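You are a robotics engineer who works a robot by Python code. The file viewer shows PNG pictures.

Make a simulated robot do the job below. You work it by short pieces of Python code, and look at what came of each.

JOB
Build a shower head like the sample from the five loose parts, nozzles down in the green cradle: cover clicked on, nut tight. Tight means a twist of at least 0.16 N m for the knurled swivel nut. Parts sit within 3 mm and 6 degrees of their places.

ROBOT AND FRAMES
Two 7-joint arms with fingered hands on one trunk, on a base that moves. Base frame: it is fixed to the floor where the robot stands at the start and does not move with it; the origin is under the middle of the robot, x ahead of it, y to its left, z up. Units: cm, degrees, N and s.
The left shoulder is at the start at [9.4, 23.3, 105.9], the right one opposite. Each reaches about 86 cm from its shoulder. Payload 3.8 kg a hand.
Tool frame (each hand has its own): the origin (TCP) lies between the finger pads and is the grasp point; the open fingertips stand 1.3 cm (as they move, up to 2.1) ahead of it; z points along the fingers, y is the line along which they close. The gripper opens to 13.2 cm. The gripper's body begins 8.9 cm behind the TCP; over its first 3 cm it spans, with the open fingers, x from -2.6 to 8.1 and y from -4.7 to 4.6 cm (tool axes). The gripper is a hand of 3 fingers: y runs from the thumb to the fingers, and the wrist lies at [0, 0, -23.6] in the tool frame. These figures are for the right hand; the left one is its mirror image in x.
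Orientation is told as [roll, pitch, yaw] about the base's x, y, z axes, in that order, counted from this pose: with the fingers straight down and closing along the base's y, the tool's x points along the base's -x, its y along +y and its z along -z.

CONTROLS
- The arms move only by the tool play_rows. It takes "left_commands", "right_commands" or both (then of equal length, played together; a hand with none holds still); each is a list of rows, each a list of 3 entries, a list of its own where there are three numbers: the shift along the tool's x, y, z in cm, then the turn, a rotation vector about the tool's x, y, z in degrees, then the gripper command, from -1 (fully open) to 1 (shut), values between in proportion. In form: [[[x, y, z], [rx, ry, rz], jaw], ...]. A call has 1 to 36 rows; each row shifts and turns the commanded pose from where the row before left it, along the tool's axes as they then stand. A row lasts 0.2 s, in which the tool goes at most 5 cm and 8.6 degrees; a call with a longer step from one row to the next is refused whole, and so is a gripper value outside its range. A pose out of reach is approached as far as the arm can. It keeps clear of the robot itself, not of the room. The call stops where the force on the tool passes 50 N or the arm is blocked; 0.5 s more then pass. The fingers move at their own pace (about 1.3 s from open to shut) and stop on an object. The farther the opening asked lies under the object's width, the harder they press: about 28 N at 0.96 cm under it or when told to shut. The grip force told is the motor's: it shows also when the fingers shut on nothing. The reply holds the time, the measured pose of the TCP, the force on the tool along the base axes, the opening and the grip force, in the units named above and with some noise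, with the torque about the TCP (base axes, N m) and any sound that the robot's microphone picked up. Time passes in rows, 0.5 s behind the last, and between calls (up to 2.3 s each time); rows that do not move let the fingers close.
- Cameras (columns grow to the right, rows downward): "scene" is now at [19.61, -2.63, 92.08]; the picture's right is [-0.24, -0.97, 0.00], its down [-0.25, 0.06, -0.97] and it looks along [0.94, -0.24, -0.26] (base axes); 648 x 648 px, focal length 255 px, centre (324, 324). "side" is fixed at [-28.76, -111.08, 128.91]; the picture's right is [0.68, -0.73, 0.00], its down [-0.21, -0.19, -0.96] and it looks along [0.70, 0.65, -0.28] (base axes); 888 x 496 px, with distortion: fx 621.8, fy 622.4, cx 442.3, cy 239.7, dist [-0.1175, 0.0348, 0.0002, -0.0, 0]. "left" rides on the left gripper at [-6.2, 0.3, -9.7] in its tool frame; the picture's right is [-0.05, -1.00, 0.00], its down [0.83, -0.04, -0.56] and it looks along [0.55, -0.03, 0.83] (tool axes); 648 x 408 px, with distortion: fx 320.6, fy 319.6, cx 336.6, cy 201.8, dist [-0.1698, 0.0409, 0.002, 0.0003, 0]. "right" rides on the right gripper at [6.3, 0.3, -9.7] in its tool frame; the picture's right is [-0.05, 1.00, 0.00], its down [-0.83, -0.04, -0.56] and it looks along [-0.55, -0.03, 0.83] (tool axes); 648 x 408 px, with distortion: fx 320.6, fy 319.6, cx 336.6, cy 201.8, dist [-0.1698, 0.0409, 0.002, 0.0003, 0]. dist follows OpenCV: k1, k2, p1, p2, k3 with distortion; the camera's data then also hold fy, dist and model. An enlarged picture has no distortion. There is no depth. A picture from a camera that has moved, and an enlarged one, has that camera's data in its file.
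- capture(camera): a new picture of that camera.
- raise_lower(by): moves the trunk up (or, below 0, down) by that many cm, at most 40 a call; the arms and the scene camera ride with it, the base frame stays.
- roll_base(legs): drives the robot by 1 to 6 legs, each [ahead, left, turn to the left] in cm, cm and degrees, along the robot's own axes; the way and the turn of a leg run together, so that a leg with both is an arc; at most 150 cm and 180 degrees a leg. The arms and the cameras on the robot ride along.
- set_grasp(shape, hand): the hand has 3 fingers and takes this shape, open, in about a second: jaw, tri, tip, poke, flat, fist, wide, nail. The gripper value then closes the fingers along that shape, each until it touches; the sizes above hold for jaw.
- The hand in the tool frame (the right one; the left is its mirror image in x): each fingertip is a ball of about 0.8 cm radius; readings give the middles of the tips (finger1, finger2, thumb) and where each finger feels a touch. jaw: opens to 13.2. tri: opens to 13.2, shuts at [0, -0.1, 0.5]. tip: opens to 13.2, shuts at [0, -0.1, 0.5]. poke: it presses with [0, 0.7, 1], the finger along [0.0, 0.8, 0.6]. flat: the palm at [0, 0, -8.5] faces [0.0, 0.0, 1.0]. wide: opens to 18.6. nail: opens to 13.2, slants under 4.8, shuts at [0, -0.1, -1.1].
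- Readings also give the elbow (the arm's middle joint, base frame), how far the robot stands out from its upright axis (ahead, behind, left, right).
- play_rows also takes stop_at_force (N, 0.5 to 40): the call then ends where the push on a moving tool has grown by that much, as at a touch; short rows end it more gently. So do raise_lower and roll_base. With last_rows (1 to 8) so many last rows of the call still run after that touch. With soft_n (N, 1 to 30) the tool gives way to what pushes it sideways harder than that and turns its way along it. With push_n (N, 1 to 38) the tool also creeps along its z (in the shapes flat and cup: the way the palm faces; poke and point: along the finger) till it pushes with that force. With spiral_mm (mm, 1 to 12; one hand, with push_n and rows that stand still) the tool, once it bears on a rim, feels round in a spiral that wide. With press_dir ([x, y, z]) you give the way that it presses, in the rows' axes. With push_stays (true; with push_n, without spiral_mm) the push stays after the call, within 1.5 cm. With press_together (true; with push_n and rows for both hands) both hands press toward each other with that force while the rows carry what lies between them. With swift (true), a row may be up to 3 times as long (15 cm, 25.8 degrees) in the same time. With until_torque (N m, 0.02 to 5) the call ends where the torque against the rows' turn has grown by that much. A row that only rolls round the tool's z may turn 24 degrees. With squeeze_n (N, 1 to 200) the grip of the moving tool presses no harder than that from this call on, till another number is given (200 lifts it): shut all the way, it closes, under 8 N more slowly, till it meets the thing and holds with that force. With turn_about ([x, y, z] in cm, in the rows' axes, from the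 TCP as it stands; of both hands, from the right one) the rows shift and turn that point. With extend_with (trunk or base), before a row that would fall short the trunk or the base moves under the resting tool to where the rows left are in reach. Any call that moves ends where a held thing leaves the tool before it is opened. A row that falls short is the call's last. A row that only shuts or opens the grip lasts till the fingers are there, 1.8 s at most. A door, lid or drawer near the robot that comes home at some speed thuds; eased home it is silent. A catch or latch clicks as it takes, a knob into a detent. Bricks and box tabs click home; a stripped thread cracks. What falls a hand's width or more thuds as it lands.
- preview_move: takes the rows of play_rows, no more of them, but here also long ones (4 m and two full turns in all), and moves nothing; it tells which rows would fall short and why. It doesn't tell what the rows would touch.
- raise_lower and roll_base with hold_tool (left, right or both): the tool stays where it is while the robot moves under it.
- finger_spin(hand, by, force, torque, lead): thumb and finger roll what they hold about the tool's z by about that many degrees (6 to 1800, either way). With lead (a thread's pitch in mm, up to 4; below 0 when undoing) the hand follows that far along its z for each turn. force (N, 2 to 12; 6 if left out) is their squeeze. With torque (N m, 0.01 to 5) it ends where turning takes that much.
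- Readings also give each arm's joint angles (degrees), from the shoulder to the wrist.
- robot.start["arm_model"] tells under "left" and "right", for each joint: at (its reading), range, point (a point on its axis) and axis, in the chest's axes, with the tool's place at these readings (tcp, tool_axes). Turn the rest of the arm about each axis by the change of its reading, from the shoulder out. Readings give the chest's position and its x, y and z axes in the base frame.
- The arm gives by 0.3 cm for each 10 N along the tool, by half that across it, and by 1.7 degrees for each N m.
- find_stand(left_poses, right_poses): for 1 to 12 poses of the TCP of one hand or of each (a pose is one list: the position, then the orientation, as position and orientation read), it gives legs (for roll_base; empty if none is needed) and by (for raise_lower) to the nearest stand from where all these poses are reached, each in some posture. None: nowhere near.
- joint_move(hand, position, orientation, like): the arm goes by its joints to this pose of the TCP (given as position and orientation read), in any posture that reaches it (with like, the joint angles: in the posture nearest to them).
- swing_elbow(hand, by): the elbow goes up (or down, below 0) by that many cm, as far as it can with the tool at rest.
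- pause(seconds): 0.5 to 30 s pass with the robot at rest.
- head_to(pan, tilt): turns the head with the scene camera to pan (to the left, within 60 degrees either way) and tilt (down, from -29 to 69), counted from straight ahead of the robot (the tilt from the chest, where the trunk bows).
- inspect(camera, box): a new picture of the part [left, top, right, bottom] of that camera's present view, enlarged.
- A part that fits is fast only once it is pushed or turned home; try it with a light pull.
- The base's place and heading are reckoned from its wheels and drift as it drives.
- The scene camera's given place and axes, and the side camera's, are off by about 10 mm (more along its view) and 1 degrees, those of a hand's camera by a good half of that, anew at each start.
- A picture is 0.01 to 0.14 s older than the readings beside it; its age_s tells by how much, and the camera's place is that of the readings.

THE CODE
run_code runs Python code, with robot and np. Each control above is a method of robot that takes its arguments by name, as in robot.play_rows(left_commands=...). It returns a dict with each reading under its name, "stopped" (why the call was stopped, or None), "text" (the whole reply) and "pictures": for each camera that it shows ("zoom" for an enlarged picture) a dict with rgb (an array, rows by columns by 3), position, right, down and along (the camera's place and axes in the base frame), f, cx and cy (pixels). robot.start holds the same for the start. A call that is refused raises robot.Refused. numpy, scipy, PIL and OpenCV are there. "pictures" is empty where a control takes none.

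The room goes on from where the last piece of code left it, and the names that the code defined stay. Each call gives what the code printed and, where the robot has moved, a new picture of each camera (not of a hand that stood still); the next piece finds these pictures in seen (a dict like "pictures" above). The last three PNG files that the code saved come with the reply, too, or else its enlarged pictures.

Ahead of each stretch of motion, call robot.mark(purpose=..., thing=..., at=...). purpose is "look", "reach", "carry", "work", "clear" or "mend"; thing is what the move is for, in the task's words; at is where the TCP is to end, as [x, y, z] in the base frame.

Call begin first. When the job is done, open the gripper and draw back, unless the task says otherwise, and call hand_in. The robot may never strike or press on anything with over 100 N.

Request:
begin()

```text
The code runs in /workdir/runs/start0.
time: 0.0
left_position: [42.86, 9.4, 105.51]
left_orientation: [0.0, 0.0, 0.1]
left_wrist_force: [-0.6, 0.7, 0.9]
left_torque: [0.01, 0.02, -0.01]
left_finger_gap: 13.18
left_gripper_force: 0.1
left_shape: jaw
left_fingertips: [[-1.15, 7.42, 0.47], [1.23, 7.44, 0.48], [-0.01, -7.49, 0.41]]
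left_joint angles: [127.1, 55.8, -51.4, 103.4, -66.5, 115.2, -5.3]
left_elbow: [37.9, 35.66, 115.48]
right_position: [32.07, -19.05, 105.1]
right_orientation: [0.0, -0.1, -0.1]
right_wrist_force: [-0.5, -0.1, 0.3]
right_torque: [-0.01, 0.0, 0.01]
right_finger_gap: 13.21
right_gripper_force: 0.1
right_shape: jaw
right_fingertips: [[1.16, 7.36, 0.5], [-1.26, 7.36, 0.54], [0.02, -7.43, 0.36]]
right_joint angles: [126.8, 79.9, -46.1, 128.3, 131.4, -109.7, -0.9]
right_elbow: [29.31, -46.12, 116.97]
trunk travel left (down, up): [-35.0, 13.2]
robot x, y, heading: [-0.03, -0.27, 0.2]
stands out: [51.6, 28.0, 42.7, 53.5]
chest position: [4.69, -0.04, 104.93]
chest axes: [[0.874, 0.0, -0.4859], [0.0, 1.0, 0.0], [0.4859, 0.0, 0.874]]
head pan, tilt: [-14.1, 15.1]
at 0 s; pictures: scene, right, left, side
```

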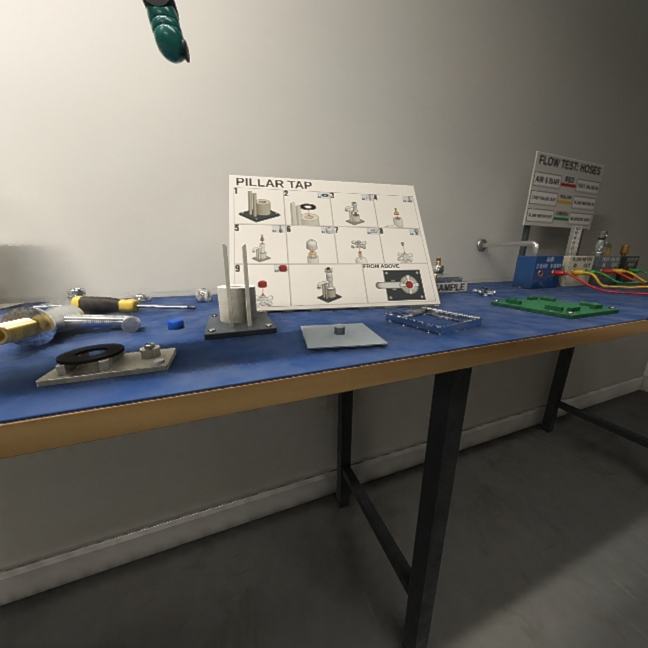

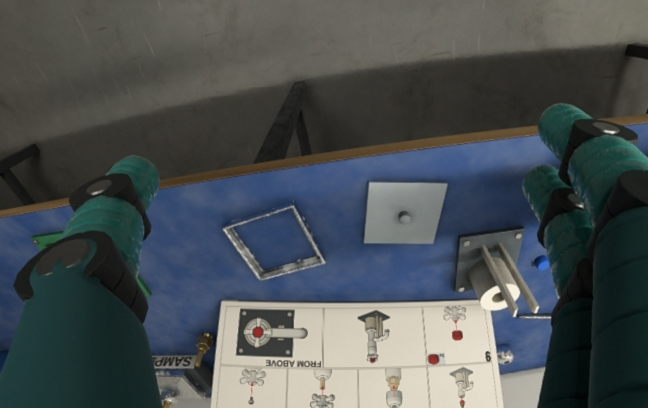

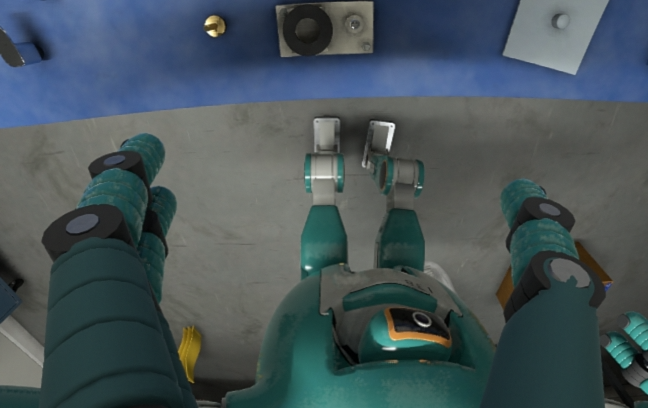

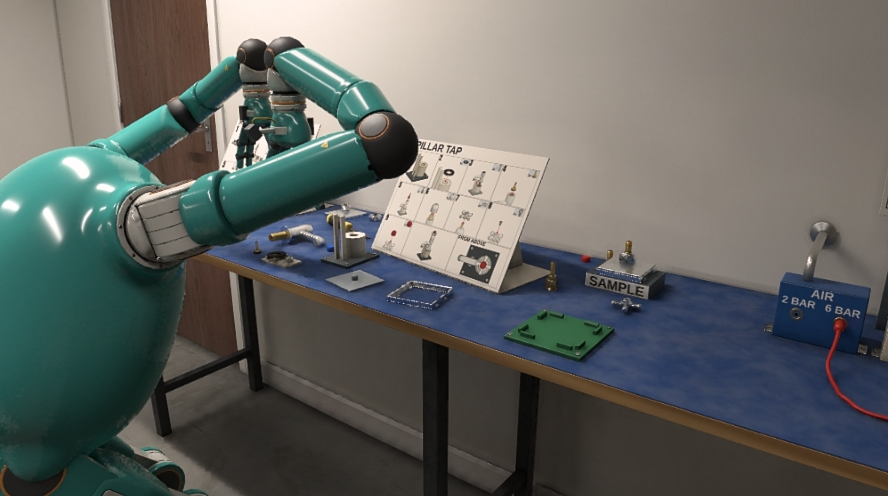

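```python
import cv2, json
from PIL import Image
print(robot.start.keys())
print(robot.start['arm_model'])
def save(p,name):
    Image.fromarray(p['rgb']).save(name)
def zoom(cam,box,name=None):
    r=robot.inspect(camera=cam,box=box)
    p=r['pictures']['zoom']
    if name: save(p,name)
    return p
z1=zoom('side',[480,220,700,380],'z1.png')
z2=zoom('side',[240,190,470,330],'z2.png')
z3=zoom('scene',[370,230,648,340],'z3.png')
print({k:v for k,v in z1.items() if k!='rgb'}, z1['rgb'].shape)
```

```text
dict_keys(['stopped', 'text', 'time', 'left_position', 'left_orientation', 'left_wrist_force', 'left_torque', 'left_finger_gap', 'left_gripper_force', 'left_shape', 'left_fingertips', 'left_joint angles', 'left_elbow', 'right_position', 'right_orientation', 'right_wrist_force', 'right_torque', 'right_finger_gap', 'right_gripper_force', 'right_shape', 'right_fingertips', 'right_joint angles', 'right_elbow', 'trunk travel left (down, up)', 'robot x, y, heading', 'stands out', 'chest position', 'chest axes', 'head pan, tilt', 'pictures', 'arm_model'])
{'left': {'at': [127.15, 55.79, -51.41, 103.35, -66.51, 115.16, -5.33], 'range': [[-66.0, 170.0], [-23.0, 147.0], [-147.0, 147.0], [2.0, 144.0], [-164.0, 164.0], [-115.0, 115.0], [-172.0, 172.0]], 'point': [[2.0, 17.39, 0.0], [3.63, 23.32, 3.13], [9.65, 27.74, 9.27], [23.74, 35.62, 25.31], [24.29, 27.8, 31.47], [21.61, 9.57, 39.84], [24.28, 9.57, 35.03]], 'axis': [[0.0, -0.9553, -0.2955], [-0.6039, -0.2356, 0.7615], [-0.6229, -0.4565, -0.6352], [0.7822, -0.3511, -0.5147], [0.1322, 0.9008, -0.4136], [0.8702, 0.0944, 0.4837], [-0.4859, 0.0006, 0.874]], 'slides': [False, False, False, False, False, False, False], 'tcp': [33.1, 9.56, 19.18], 'tool_axes': [[-0.874, -0.0015, -0.4859], [-0.001, 1.0, -0.0012], [0.4859, -0.0006, -0.874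]]}, 'right': {'at': [126.82, 79.91, -46.14, 128.27, 131.44, -109.68, -0.85], 'range': [[-66.0, 170.0], [-23.0, 147.0], [-147.0, 147.0], [2.0, 144.0], [-164.0, 164.0], [-115.0, 115.0], [-172.0, 172.0]], 'point': [[2.0, -17.39, 0.0], [3.63, -23.33, 3.12], [7.18, -30.76, 8.19], [15.75, -46.33, 22.41], [15.35, -38.07, 27.97], [12.3, -19.02, 34.09], [14.98, -19.01, 29.28]], 'axis': [[0.0, -0.9553, 0.2955], [0.5993, -0.2366, -0.7648], [0.3669, -0.7679, 0.525], [-0.9251, -0.2419, 0.2927], [-0.1505, 0.9413, 0.3023], [0.8736, -0.0165, 0.4863], [0.4864, 0.0006, -0.8738]], 'slides': [False, False, False, False, False, False, False], 'tcp': [23.8, -19.0, 13.44], 'tool_axes': [[-0.8738, 0.0017, -0.4864], [0.0012, 1.0, 0.0013], [0.4864, 0.0006, -0.8738]]}}
{'position': array([ -28.76, -111.08,  128.91]), 'right': array([ 0.6818, -0.7315,  0.    ]), 'down': array([-0.2057, -0.1918, -0.9596]), 'along': array([ 0.702 ,  0.6543, -0.2812]), 'f': 1890.4, 'cx': -15.5, 'cy': 60.9, 'age_s': 0.118} (498, 888, 3)
at 0 s; pictures: z1.png, z2.png, z3.png
```

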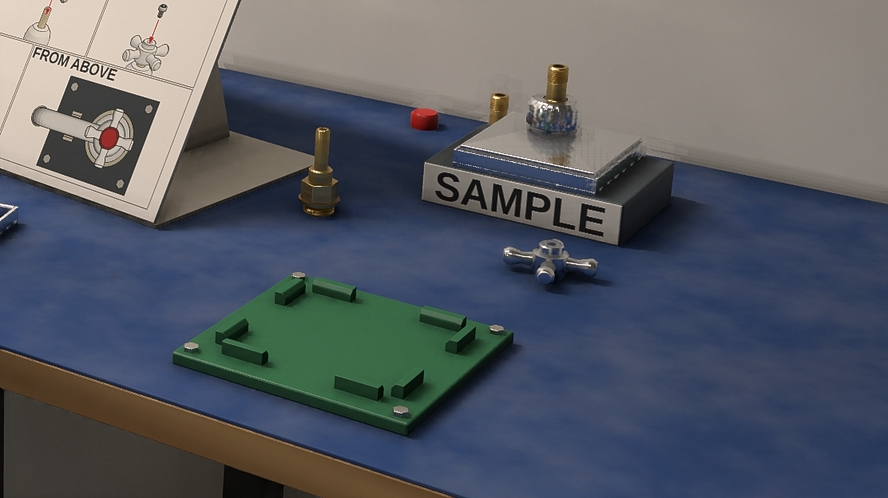

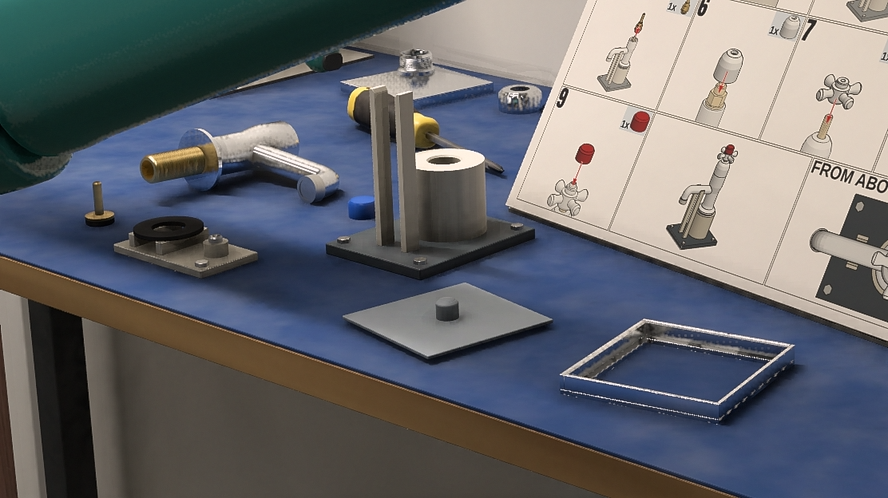

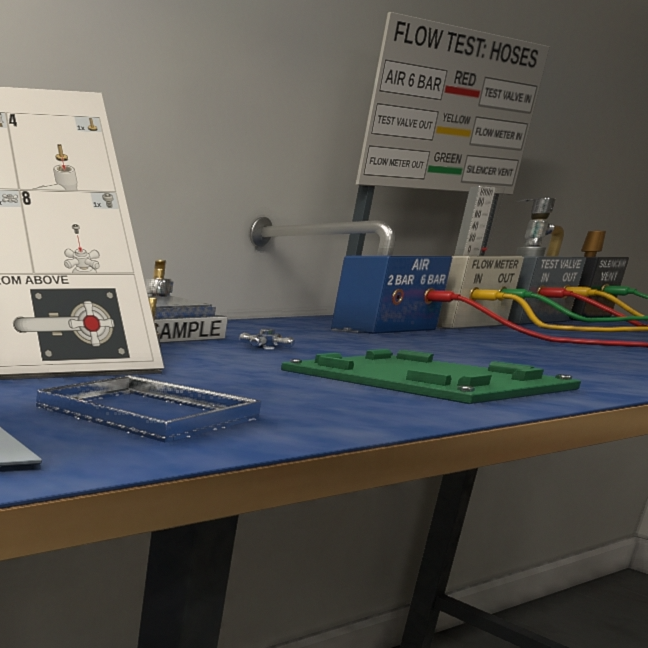

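```python
z1=zoom('side',[570,230,680,310],'z1.png')
z2=zoom('side',[200,100,400,240],'z2.png')
z3=zoom('scene',[0,250,240,400],'z3.png')
```

```text
at 0 s; pictures: z1.png, z2.png, z3.png
```

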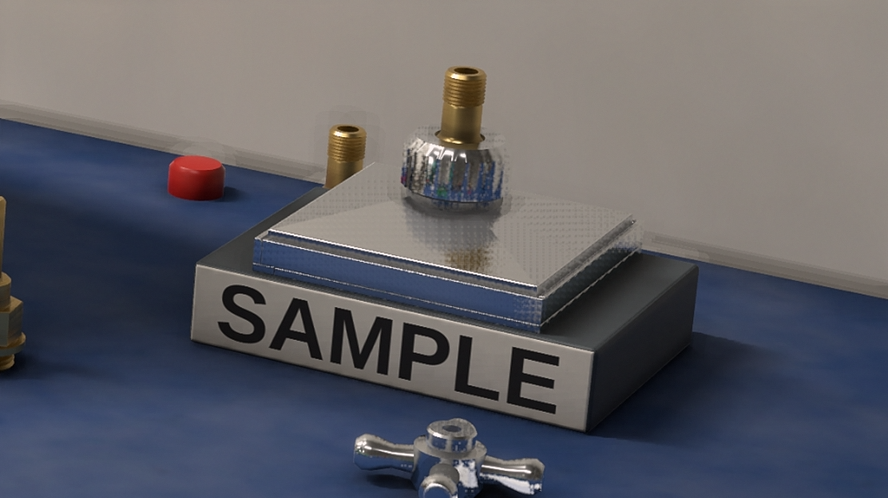

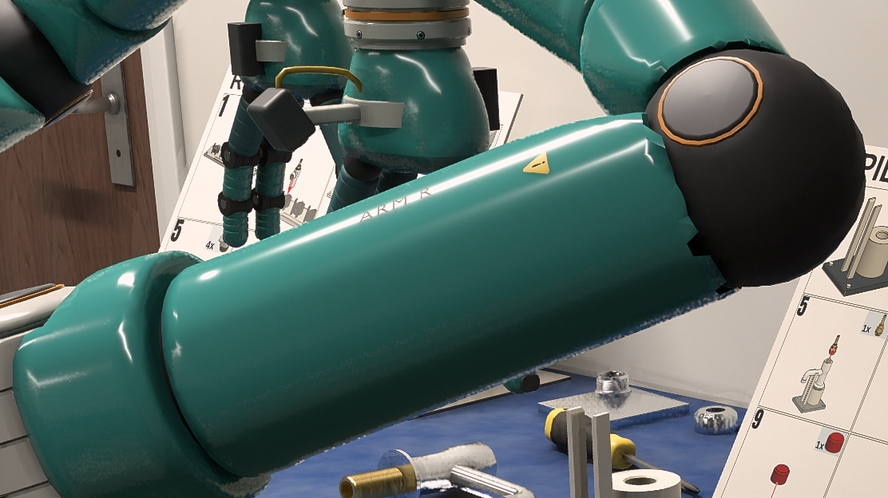

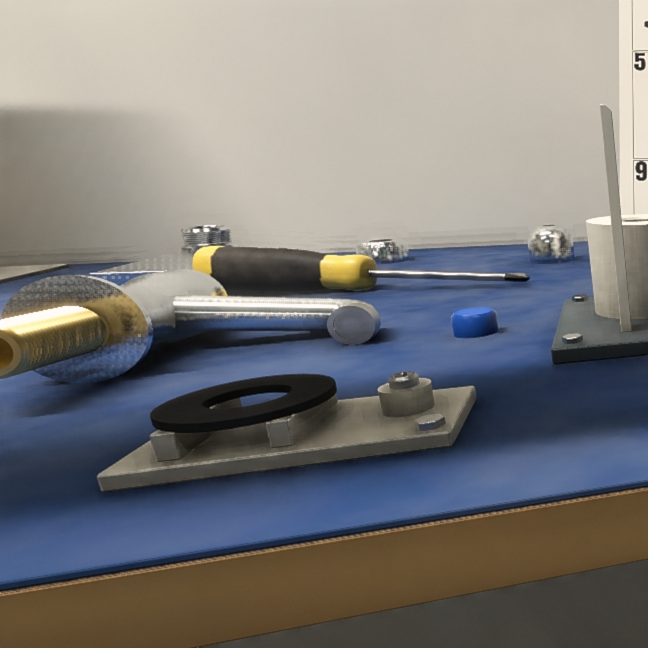

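```python
robot.mark(purpose="look", thing="the loose parts on the bench", at=[32.07,-19.05,105.1])
r=robot.head_to(pan=25,tilt=12)
print(r['text'])
print({k:v for k,v in r['pictures'].get('scene',{}).items() if k!='rgb'})
```

```text
time: 1.4
left_position: [42.86, 9.4, 105.51]
left_orientation: [0.0, 0.0, 0.1]
left_wrist_force: [1.0, -0.4, 0.4]
left_torque: [-0.02, 0.0, 0.0]
left_finger_gap: 13.18
left_gripper_force: 0.0
left_shape: jaw
left_fingertips: [[-1.15, 7.42, 0.47], [1.23, 7.44, 0.48], [-0.01, -7.49, 0.41]]
left_joint angles: [127.1, 55.8, -51.4, 103.3, -66.5, 115.2, -5.3]
left_elbow: [37.9, 35.66, 115.48]
right_position: [32.07, -19.05, 105.1]
right_orientation: [0.0, -0.1, -0.1]
right_wrist_force: [0.7, -0.4, 0.0]
right_torque: [0.0, -0.02, 0.0]
right_finger_gap: 13.21
right_gripper_force: 0.0
right_shape: jaw
right_fingertips: [[1.16, 7.36, 0.5], [-1.26, 7.36, 0.54], [0.02, -7.43, 0.36]]
right_joint angles: [126.8, 79.9, -46.1, 128.3, 131.4, -109.7, -0.9]
right_elbow: [29.31, -46.12, 116.97]
trunk travel left (down, up): [-35.0, 13.2]
robot x, y, heading: [-0.03, -0.27, 0.2]
stands out: [51.6, 28.0, 42.7, 53.5]
chest position: [4.69, -0.04, 104.93]
chest axes: [[0.874, 0.0, -0.4859], [0.0, 1.0, 0.0], [0.4859, 0.0, 0.874]]
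head pan, tilt: [25.1, 12.0]
{}
at 1 s; pictures: scene, side
```

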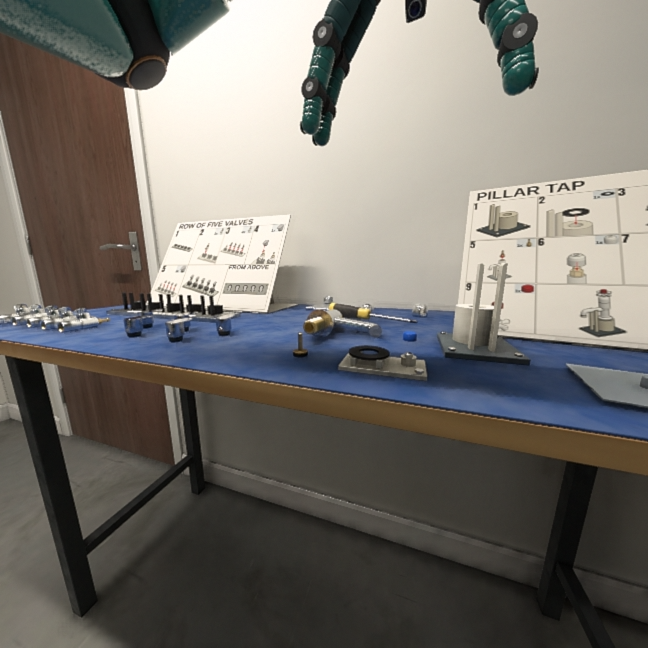

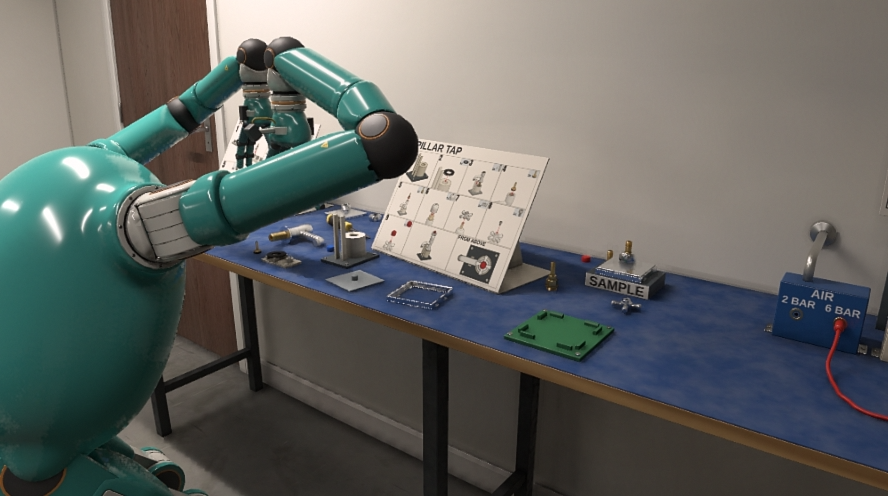

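```python
S1=seen['scene']; print({k:v for k,v in S1.items() if k!='rgb'})
S0=robot.start['pictures']['scene']; SD=robot.start['pictures']['side']
R0=robot.start['pictures']['right']; L0=robot.start['pictures']['left']
for p in (S0,SD,R0,L0): print({k:v for k,v in p.items() if k!='rgb'})
za=zoom('scene',[290,270,440,350],'z1.png')
zb=zoom('side',[310,190,400,240],'z2.png')
zc=zoom('right',[200,160,470,310],'z3.png')
```

```text
{'position': array([18.92,  4.58, 92.65]), 'right': array([ 0.4238, -0.9058,  0.    ]), 'down': array([-0.1888, -0.0883, -0.978 ]), 'along': array([ 0.8859,  0.4144, -0.2085]), 'f': 254.8, 'cx': 324.0, 'cy': 324.0, 'age_s': 0.04}
{'position': array([19.61, -2.63, 92.08]), 'right': array([-0.2435, -0.9699,  0.    ]), 'down': array([-0.2521,  0.0633, -0.9656]), 'along': array([ 0.9365, -0.2352, -0.26  ]), 'f': 254.8, 'cx': 324.0, 'cy': 324.0, 'age_s': 0.029}
{'position': array([ -28.76, -111.08,  128.91]), 'right': array([ 0.6818, -0.7315,  0.    ]), 'down': array([-0.2057, -0.1918, -0.9596]), 'along': array([ 0.702 ,  0.6543, -0.2812]), 'f': 621.8, 'cx': 442.3, 'cy': 239.7, 'fy': 622.4, 'dist': array([-0.1175,  0.0348,  0.0002, -0.    ,  0.    ]), 'model': 'radial', 'age_s': 0.118}
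{'position': array([ 25.61, -18.6 , 114.68]), 'right': array([0.0521, 0.9987, 0.0012]), 'down': array([ 0.8297, -0.0439,  0.5564]), 'along': array([ 0.5557, -0.028 , -0.8309]), 'f': 320.6, 'cx': 336.6, 'cy': 201.8, 'fy': 319.6, 'dist': array([-0.1698,  0.0409,  0.002 ,  0.0003,  0.    ]), 'model': 'radial', 'age_s': 0.053}
{'position': array([ 49.03,   9.99, 115.42]), 'right': array([ 5.460e-02, -9.985e-01,  2.000e-04]), 'down': array([-0.8299, -0.0452,  0.556 ]), 'along': array([-0.5552, -0.0306, -0.8312]), 'f': 320.6, 'cx': 336.6, 'cy': 201.8, 'fy': 319.6, 'dist': array([-0.1698,  0.0409,  0.002 ,  0.0003,  0.    ]), 'model': 'radial', 'age_s': 0.044}
at 1 s; pictures: z1.png, z2.png, z3.png
```

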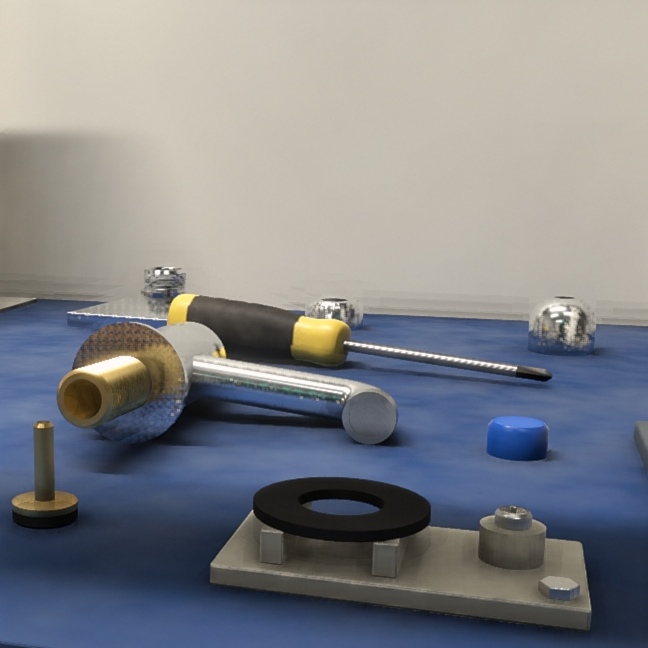

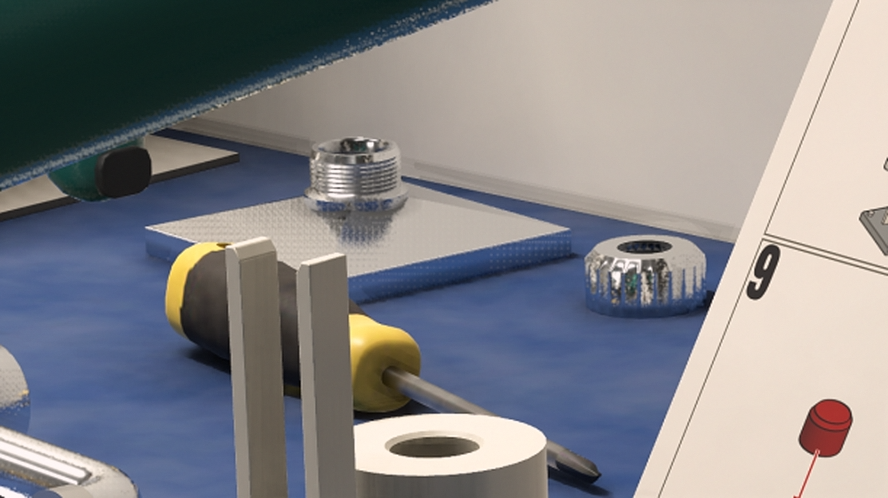

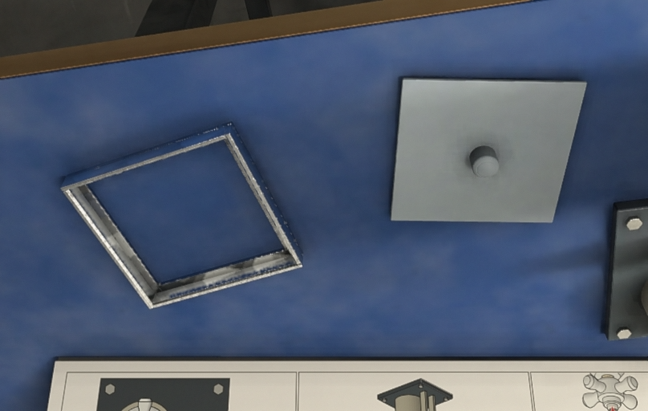

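```python
from scipy.spatial.transform import Rotation as Rot
np.set_printoptions(precision=2,suppress=True,linewidth=160)
def Kof(p): return np.array([[p['f'],0,p['cx']],[0,p.get('fy',p['f']),p['cy']],[0,0,1.]])
def ray(p,uv):
    uv=np.array(uv,float)
    if 'dist' in p and p['dist'] is not None:
        n=cv2.undistortPointsIter(uv.reshape(1,1,2),Kof(p),np.array(p['dist'],float),None,None,(3,100,1e-9)).ravel()
    else: n=np.array([(uv[0]-p['cx'])/p['f'],(uv[1]-p['cy'])/p.get('fy',p['f'])])
    d=n[0]*np.array(p['right'])+n[1]*np.array(p['down'])+np.array(p['along'])
    return np.array(p['position'],float),d/np.linalg.norm(d)
def onz(p,uv,z):
    o,d=ray(p,uv); return o+d*(z-o[2])/d[2]
def tri(*obs):
    A=np.zeros((3,3));b=np.zeros(3);rs=[]
    for p,uv in obs:
        o,d=ray(p,uv);M=np.eye(3)-np.outer(d,d);A+=M;b+=M@o;rs.append((o,M))
    X=np.linalg.solve(A,b)
    return X,[round(float(np.linalg.norm(M@(X-o))),2) for o,M in rs]
def proj(p,X):
    X=np.atleast_2d(np.array(X,float))-np.array(p['position'])
    C=np.stack([X@np.array(p['right']),X@np.array(p['down']),X@np.array(p['along'])],1)
    d=np.array(p['dist'],float) if 'dist' in p else np.zeros(5)
    return cv2.projectPoints(C,np.zeros(3),np.zeros(3),Kof(p),d)[0].reshape(-1,2)
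Zs_a=zoom('side',[240,190,470,330]); Zs_b=zoom('side',[480,220,700,380]); Zs_c=zoom('side',[570,230,680,310])
Zs_d=zb; Zc_a=za; Zr_a=zc
# plate corners: side zoom (344,316),(463,283),(553,320),(428,358); right zoom: (586,82),(553,222),(392,220),(403,77)
for a,b in zip([(344,316),(463,283),(553,320),(428,358)],[(586,82),(553,222),(392,220),(403,77)]):
    print('plate',tri((Zs_a,a),(Zr_a,b)))
for a,b in zip([(561,375),(644,320),(795,345),(719,404)],[(229,132),(302,265),(151,307),(62,188)]):
    print('frame',tri((Zs_a,a),(Zr_a,b)))
print('cover neck',tri((Zs_d,(355,147)),(Zc_a,(165,269))))
print('nut top',tri((Zs_d,(644,247)),(Zc_a,(334,299))))
print('bluecap top',tri((Zs_a,(362,200)),(Zc_a,(518,423))))
# cradle bolts
for a,b in zip([(191,347),(298,275),(497,329),(401,410)],[(465,390),(296,362),(0,0),(563,377)]):
    if b!=(0,0): print('bolt',tri((Zs_b,a),(z3c if 0 else Zc_b,b)) if 'Zc_b' in dir() else None)
print(tri((Zs_c,(466,73)),(S0,(439,259))))
```

```text
plate (array([45.47, -6.82, 83.05]), [0.59, 0.59])
plate (array([54.77, -7.2 , 82.9 ]), [0.42, 0.42])
plate (array([ 54.17, -16.48,  82.84]), [0.41, 0.41])
plate (array([ 44.72, -15.98,  82.91]), [0.52, 0.52])
frame (array([ 47.1 , -24.99,  83.57]), [0.45, 0.45])
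frame (array([ 56.79, -21.84,  83.49]), [0.36, 0.36])
frame (array([ 59.79, -31.41,  83.53]), [0.33, 0.33])
frame (array([ 50.15, -34.5 ,  83.6 ]), [0.34, 0.34])
cover neck (array([84.85, 34.35, 85.76]), [0.79, 0.79])
nut top (array([86.91, 23.45, 84.11]), [0.74, 0.74])
bluecap top (array([59.48,  8.9 , 83.66]), [0.63, 0.63])
bolt None
bolt None
bolt None
(array([ 88.33, -55.55,  91.62]), [0.63, 0.63])
at 1 s; pictures: 013_zoom.png, 014_zoom.png, 015_zoom.png
```

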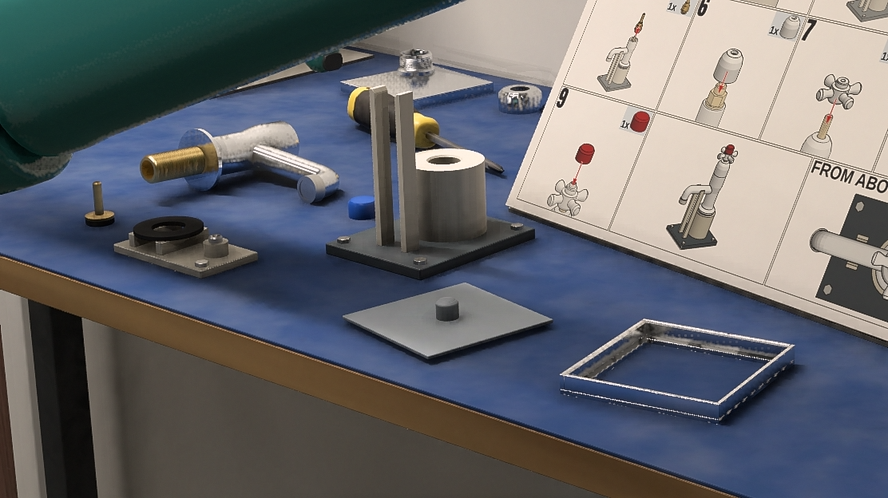

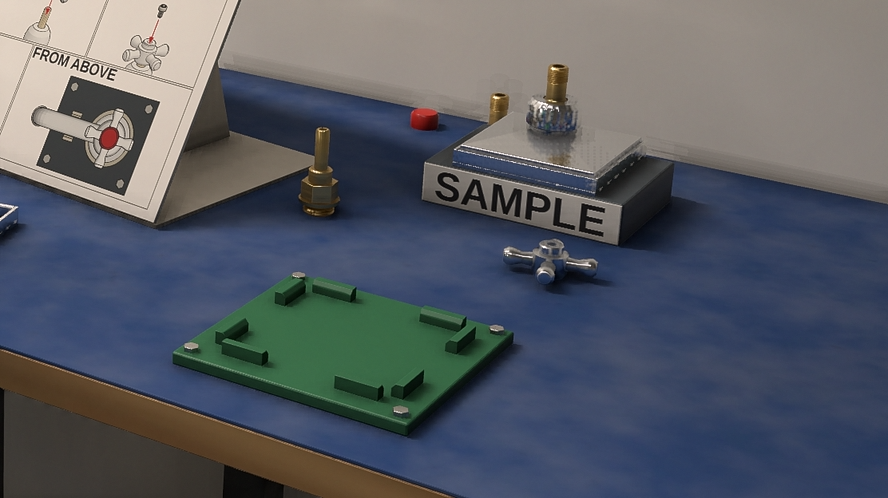

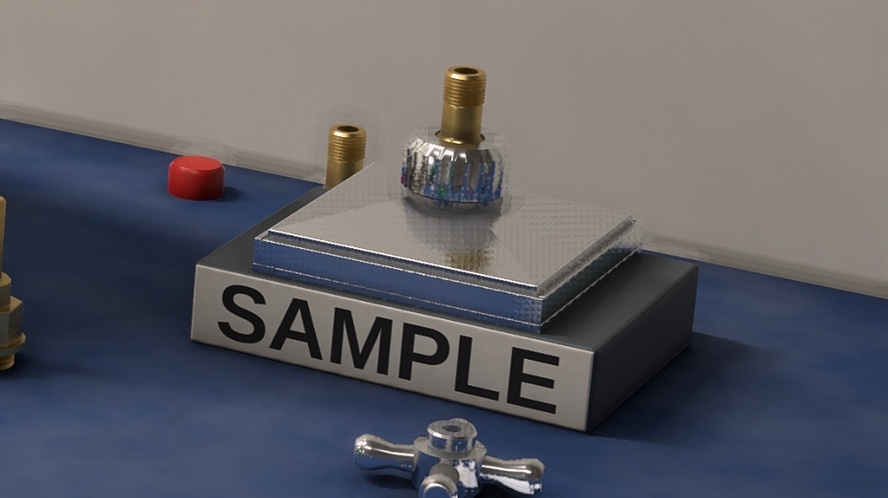

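```python
ZT=82.3
print('cradle corners top',[onz(Zs_b,u,ZT+0.7) for u in [(173,353),(296,271),(513,334),(408,423)]])
print('sample block bottom',[onz(Zs_b,u,ZT) for u in [(421,199),(619,245),(672,198)]])
print('tap head',onz(Zs_b,(320,210),ZT),'handle',onz(Zs_b,(550,270),ZT+0.5),'redcap',onz(Zs_b,(424,124),ZT))
for h in (3,4,5,6): print('stem top',h,onz(Zs_c,(347,130),ZT+h))
print('edge',[onz(SD,u,ZT) for u in [(205,253),(430,331),(600,388),(880,482)]])
print('back edge',[onz(SD,u,ZT) for u in [(370,212),(560,250),(750,291)]])
print('card foot',[onz(SD,u,ZT) for u in [(372,249),(499,294),(552,274)]])
print('card top',tri((SD,(549,158)),(S0,(414,185))), tri((SD,(499,294)),(S0,(440,305))))
print('card top left',tri((S1,(470,191)),(S0,(229,176))))
print('cover corners',[onz(Zs_d,u,ZT+0.7) for u in [(146,229),(570,231),(400,183)]])
print('tap fixture',[onz(Zs_a,u,ZT+0.7) for u in [(326,246),(421,271),(535,231)]])
for k in ['right','left']: pass
zz=zoom('side',[590,235,635,275],'z1.png')
zz2=zoom('side',[495,300,625,370],'z2.png')
zz3=zoom('side',[375,270,465,315],'z3.png')
```

```text
cradle corners top [array([ 50.15, -52.1 ,  83.  ]), array([ 64.93, -50.42,  83.  ]), array([ 65.6 , -64.92,  83.  ]), array([ 51.74, -66.29,  83.  ])]
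sample block bottom [array([ 83.27, -48.54,  82.3 ]), array([ 84.55, -62.55,  82.3 ]), array([ 95.48, -61.34,  82.3 ])]
tap head [ 76.61 -44.56  82.3 ] handle [ 76.38 -61.77  82.8 ] redcap [ 98.27 -39.98  82.3 ]
stem top 3 [100.29 -45.17  85.3 ]
stem top 4 [ 97.33 -46.68  86.3 ]
stem top 5 [ 94.37 -48.19  87.3 ]
stem top 6 [ 91.41 -49.7   88.3 ]
edge [array([38.04, 33.08, 82.3 ]), array([ 43.89, -40.38,  82.3 ]), array([ 46.43, -72.94,  82.3 ]), array([  48.55, -109.6 ,   82.3 ])]
back edge [array([94.75, 35.17, 82.3 ]), array([101.15, -30.76,  82.3 ]), array([103.9 , -76.98,  82.3 ])]
card foot [array([69.29,  4.71, 82.3 ]), array([ 66.52, -38.21,  82.3 ]), array([ 84.37, -39.4 ,  82.3 ])]
card top (array([ 80.13, -40.04, 108.73]), [0.33, 0.33]) (array([ 65.18, -39.2 ,  82.42]), [0.49, 0.49])
card top left (array([ 77.54,   1.79, 107.  ]), [0.07, 0.07])
cover corners [array([82.59, 42.47, 83.  ]), array([91.52, 32.49, 83.  ]), array([92.  , 41.51, 83.  ])]
tap fixture [array([53.92,  5.59, 83.  ]), array([54.99, -3.22, 83.  ]), array([65.74, -2.22, 83.  ])]
at 1 s; pictures: z1.png, z2.png, z3.png
```

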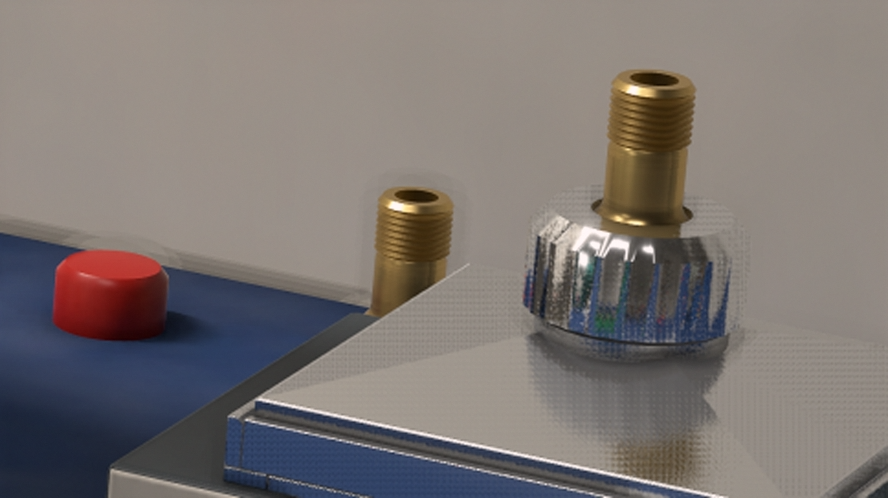

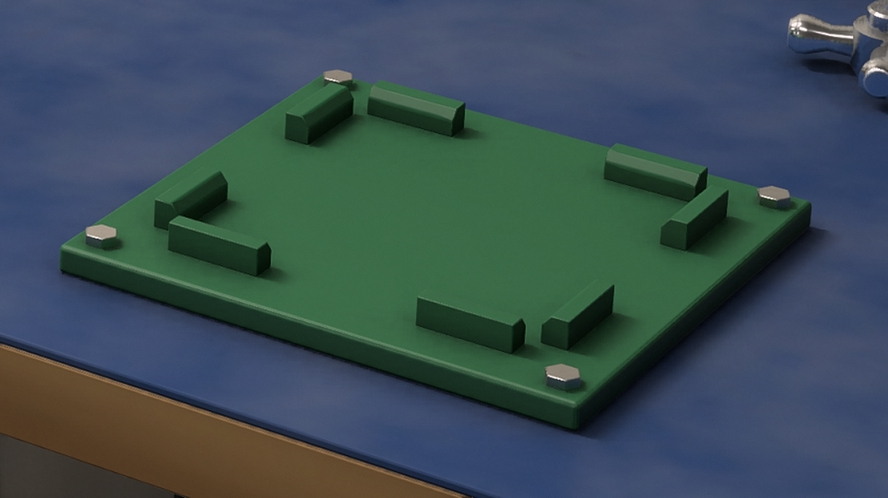

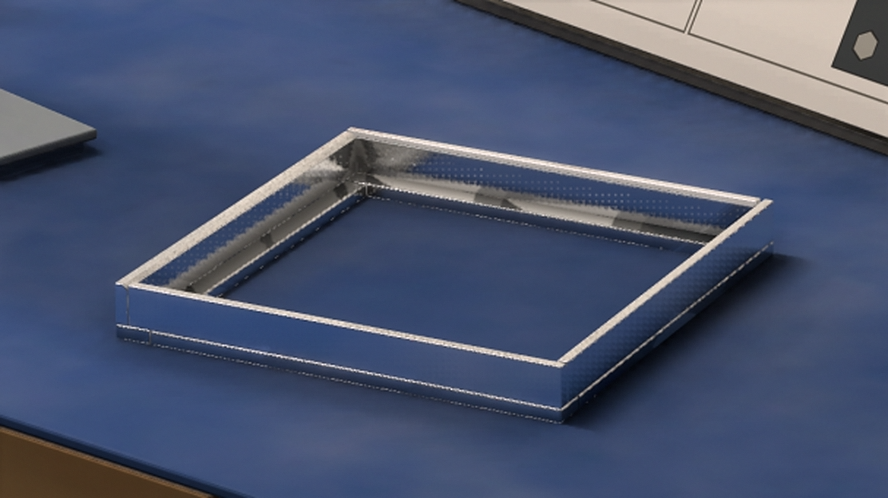

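```python
def fs(**k):
    try:
        r=robot.find_stand(**k); print(r['text'])
    except Exception as e: print('ERR',e)
print('frame/plate/cradle'); fs(right_poses=[[53.5,-28.2,84,0,0,18],[49.8,-11.6,84,0,0,0],[58,-58.5,85,0,0,5],[58,-58.5,95,0,0,5]])
print('stem R'); fs(right_poses=[[95,-48,86,0,0,0],[95,-48,97,0,0,0]])
print('stem R+cradle'); fs(right_poses=[[95,-48,86,0,0,0],[95,-48,97,0,0,0],[58,-58.5,85,0,0,5]])
print('stem R tilt'); fs(right_poses=[[95,-48,86,0,-30,0],[95,-48,97,0,-30,0]])
print('cover nut'); fs(left_poses=[[87,37,85,0,0,0]],right_poses=[[87,23.5,84,0,0,0]])
print('cover nut L'); fs(left_poses=[[87,37,85,0,0,0],[87,23.5,84,0,0,0]])
print('feet',onz(L0,(326,118),4),onz(L0,(380,122),4))
za=zoom('left',[230,90,520,408],'z1.png')
zb=zoom('side',[0,100,330,496],'z2.png')
```

```text
frame/plate/cradle
legs: [[15.0, -7.5, 0.0]]
by: 0.0
stem R
legs: [[22.5, -45.0, 0.0], [0.0, 0.0, 60.0]]
by: 0.0
stem R+cradle
legs: [[37.5, 0.0, 0.0], [0.0, 0.0, 15.0]]
by: 10.0
stem R tilt
legs: [[22.5, -15.0, 0.0], [0.0, 0.0, 15.0]]
by: 0.0
cover nut
legs: [[37.5, 7.5, 0.0], [0.0, 0.0, 15.0]]
by: 10.0
cover nut L
legs: [[22.5, 7.5, 0.0], [0.0, 0.0, -15.0]]
by: 0.0
feet [10.74 11.68  4.  ] [10.38 -7.92  4.  ]
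at 1 s; pictures: scene, side, z1.png, z2.png
```

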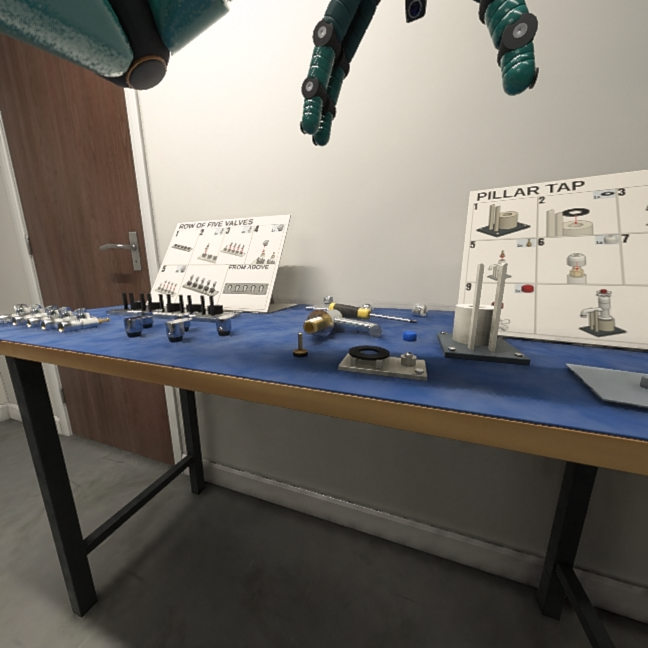

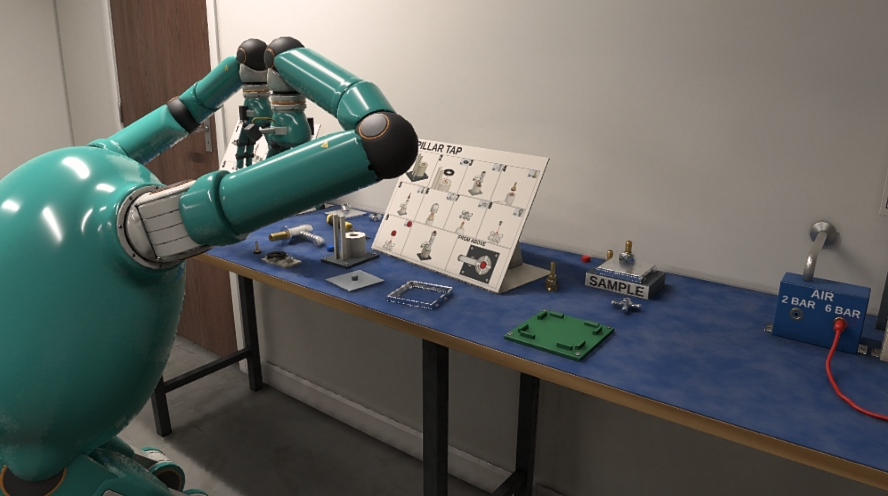

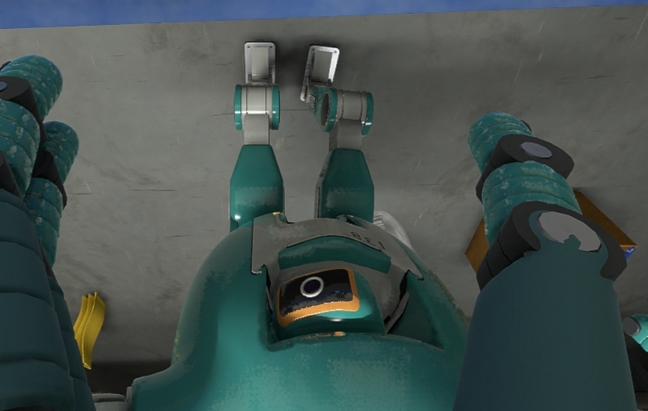

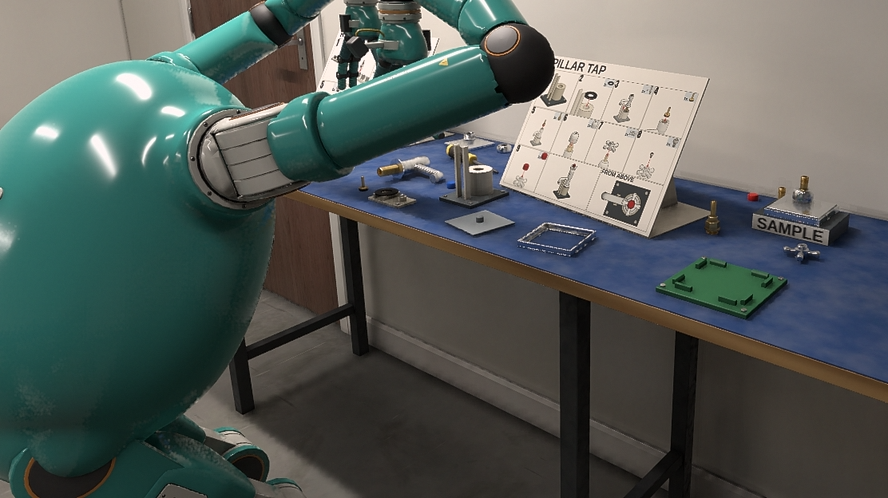

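```python
def ony(p,uv,y):
    o,d=ray(p,uv); return o+d*(y-o[1])/d[1]
for u in [(200,85),(240,110),(275,215),(274,250),(268,290),(250,330),(215,385),(175,425),(270,470),(240,432)]:
    print(u,ony(zb,u,-4))
print('leg', onz(SD,(436,345),78), 'foot', onz(S0,(415,640),0),onz(S1,(85,612),0), onz(S1,(560,612),0))
AM=robot.start['arm_model']
def fk(side,q,chest_p,chest_R,allp=False):
    m=AM[side]; R=np.eye(3); t=np.zeros(3); pts=[]
    for i in range(7):
        a=np.array(m['axis'][i]);a/=np.linalg.norm(a);p=np.array(m['point'][i])
        pts.append(R@p+t)
        Ri=Rot.from_rotvec(a*np.radians(q[i]-m['at'][i])).as_matrix()
        t=R@(p-Ri@p)+t; R=R@Ri
    P=R@np.array(m['tcp'])+t; Rt=R@np.array(m['tool_axes']).T
    if allp: return chest_p+chest_R@P, chest_R@Rt, np.array([chest_p+chest_R@x for x in pts])
    return chest_p+chest_R@P, chest_R@Rt
st=robot.start
cp=np.array(st['chest position']); cR=np.array(st['chest axes']).T
for s in ('left','right'):
    P,R,pts=fk(s,st[s+'_joint angles'],cp,cR,True); print(P,st[s+'_position']);print(R);print(pts)
R0T=np.diag([-1.,1,-1])
def rpy2R(o): return Rot.from_euler('xyz',o,degrees=True).as_matrix()@R0T
def R2rpy(R): return Rot.from_matrix(R@R0T.T).as_euler('xyz',degrees=True)
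```

```text
(200, 85) [  8.58  -4.   112.41]
(240, 110) [ 13.49  -4.   108.18]
(275, 215) [16.62 -4.   91.31]
(274, 250) [15.79 -4.   85.77]
(268, 290) [14.08 -4.   79.57]
(250, 330) [10.56 -4.   74.03]
(215, 385) [ 4.4 -4.  67.2]
(175, 425) [-1.8  -4.   63.39]
(270, 470) [10.58 -4.   48.41]
(240, 432) [ 6.89 -4.   57.61]
leg [ 46.92 -38.95  78.  ] foot [ 53.53 -34.41   0.  ] [38.31 86.67  0.  ] [ 94.02 -32.4    0.  ]
[ 42.92   9.55 105.58] [42.86, 9.4, 105.51]
[[-1. -0. -0.]
 [-0.  1.  0.]
 [ 0.  0. -1.]]
[[  6.44  17.35 103.96]
 [  9.38  23.28 105.9 ]
 [ 17.63  27.7  108.34]
 [ 37.74  35.59 115.49]
 [ 41.21  27.77 120.61]
 [ 42.93   9.53 129.22]
 [ 42.93   9.54 123.72]]
[ 32.03 -19.05 105.11] [32.07, -19.05, 105.1]
[[-1.  0.  0.]
 [ 0.  1.  0.]
 [-0.  0. -1.]]
[[  6.44 -17.43 103.96]
 [  9.38 -23.37 105.89]
 [ 14.95 -30.8  108.6 ]
 [ 29.35 -46.37 116.86]
 [ 31.69 -38.11 121.91]
 [ 31.99 -19.06 128.74]
 [ 32.   -19.05 123.24]]
at 1 s; pictures: none, as the robot has not moved
```

```python
def pose(r,s): return np.array(r[s+'_position'],float), rpy2R(r[s+'_orientation'])
def camtool(p,r,s):
    P,R=pose(r,s)
    return R.T@(np.array(p['position'])-P), R.T@np.stack([p['right'],p['down'],p['along']],1)
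for s,p in (('right',R0),('left',L0)):
    print(camtool(p,st,s))
    P,R=pose(st,s)
    tips=np.array(st[s+'_fingertips'])@R.T+P
    print(proj(p,tips))
def ballpts(p,c,rad=0.8):
    o=np.array(p['position']);d=c-o;D=np.linalg.norm(d);d=d/D
    a=np.cross(d,[0.3,0.2,1]);a/=np.linalg.norm(a);b=np.cross(d,a)
    t=np.linspace(0,2*np.pi,60)
    return proj(p,c-d*rad**2/D+rad*np.sqrt(1-rad**2/D**2)*(np.outer(np.cos(t),a)+np.outer(np.sin(t),b)))
def drawpts(p,pts,col=(255,0,0),im=None,sc=1):
    if im is None: im=np.ascontiguousarray(p['rgb'].copy())
    for u in pts:
        if np.all(np.abs(u)<5000): cv2.circle(im,(int(round(u[0]*sc)),int(round(u[1]*sc))),1,col,-1)
    return im
out=[]
TZ={}
for s,boxes in (('right',[[85,135,185,215],[505,90,625,220]]),('left',[[95,120,205,230],[475,160,575,240]])):
    P,R=pose(st,s); tips=np.array(st[s+'_fingertips'])@R.T+P
    for i,b in enumerate(boxes):
        z=zoom(s,b); TZ[s,i]=z
        im=None
        for c in tips: im=drawpts(z,ballpts(z,c),im=im)
        print(im.shape)
        out.append(im)
H=max(o.shape[0] for o in out);W=max(o.shape[1] for o in out)
can=np.zeros((2*H,2*W,3),np.uint8)
for i,o in enumerate(out): can[(i//2)*H:(i//2)*H+o.shape[0],(i%2)*W:(i%2)*W+o.shape[1]]=o
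Image.fromarray(can).save('z1.png')
```

```text
(array([ 6.44,  0.44, -9.59]), array([[-0.05, -0.83, -0.55],
       [ 1.  , -0.04, -0.03],
       [-0.  , -0.55,  0.83]]))
[[529.38 161.75]
 [513.6  213.73]
 [148.05 205.75]]
(array([-6.17,  0.58, -9.91]), array([[-0.05,  0.83,  0.56],
       [-1.  , -0.04, -0.03],
       [-0.  , -0.56,  0.83]]))
[[147.17 151.43]
 [161.16 203.6 ]
 [526.79 195.4 ]]
(411, 648, 3)
(411, 648, 3)
(411, 648, 3)
(411, 648, 3)
at 1 s; pictures: z1.png
```

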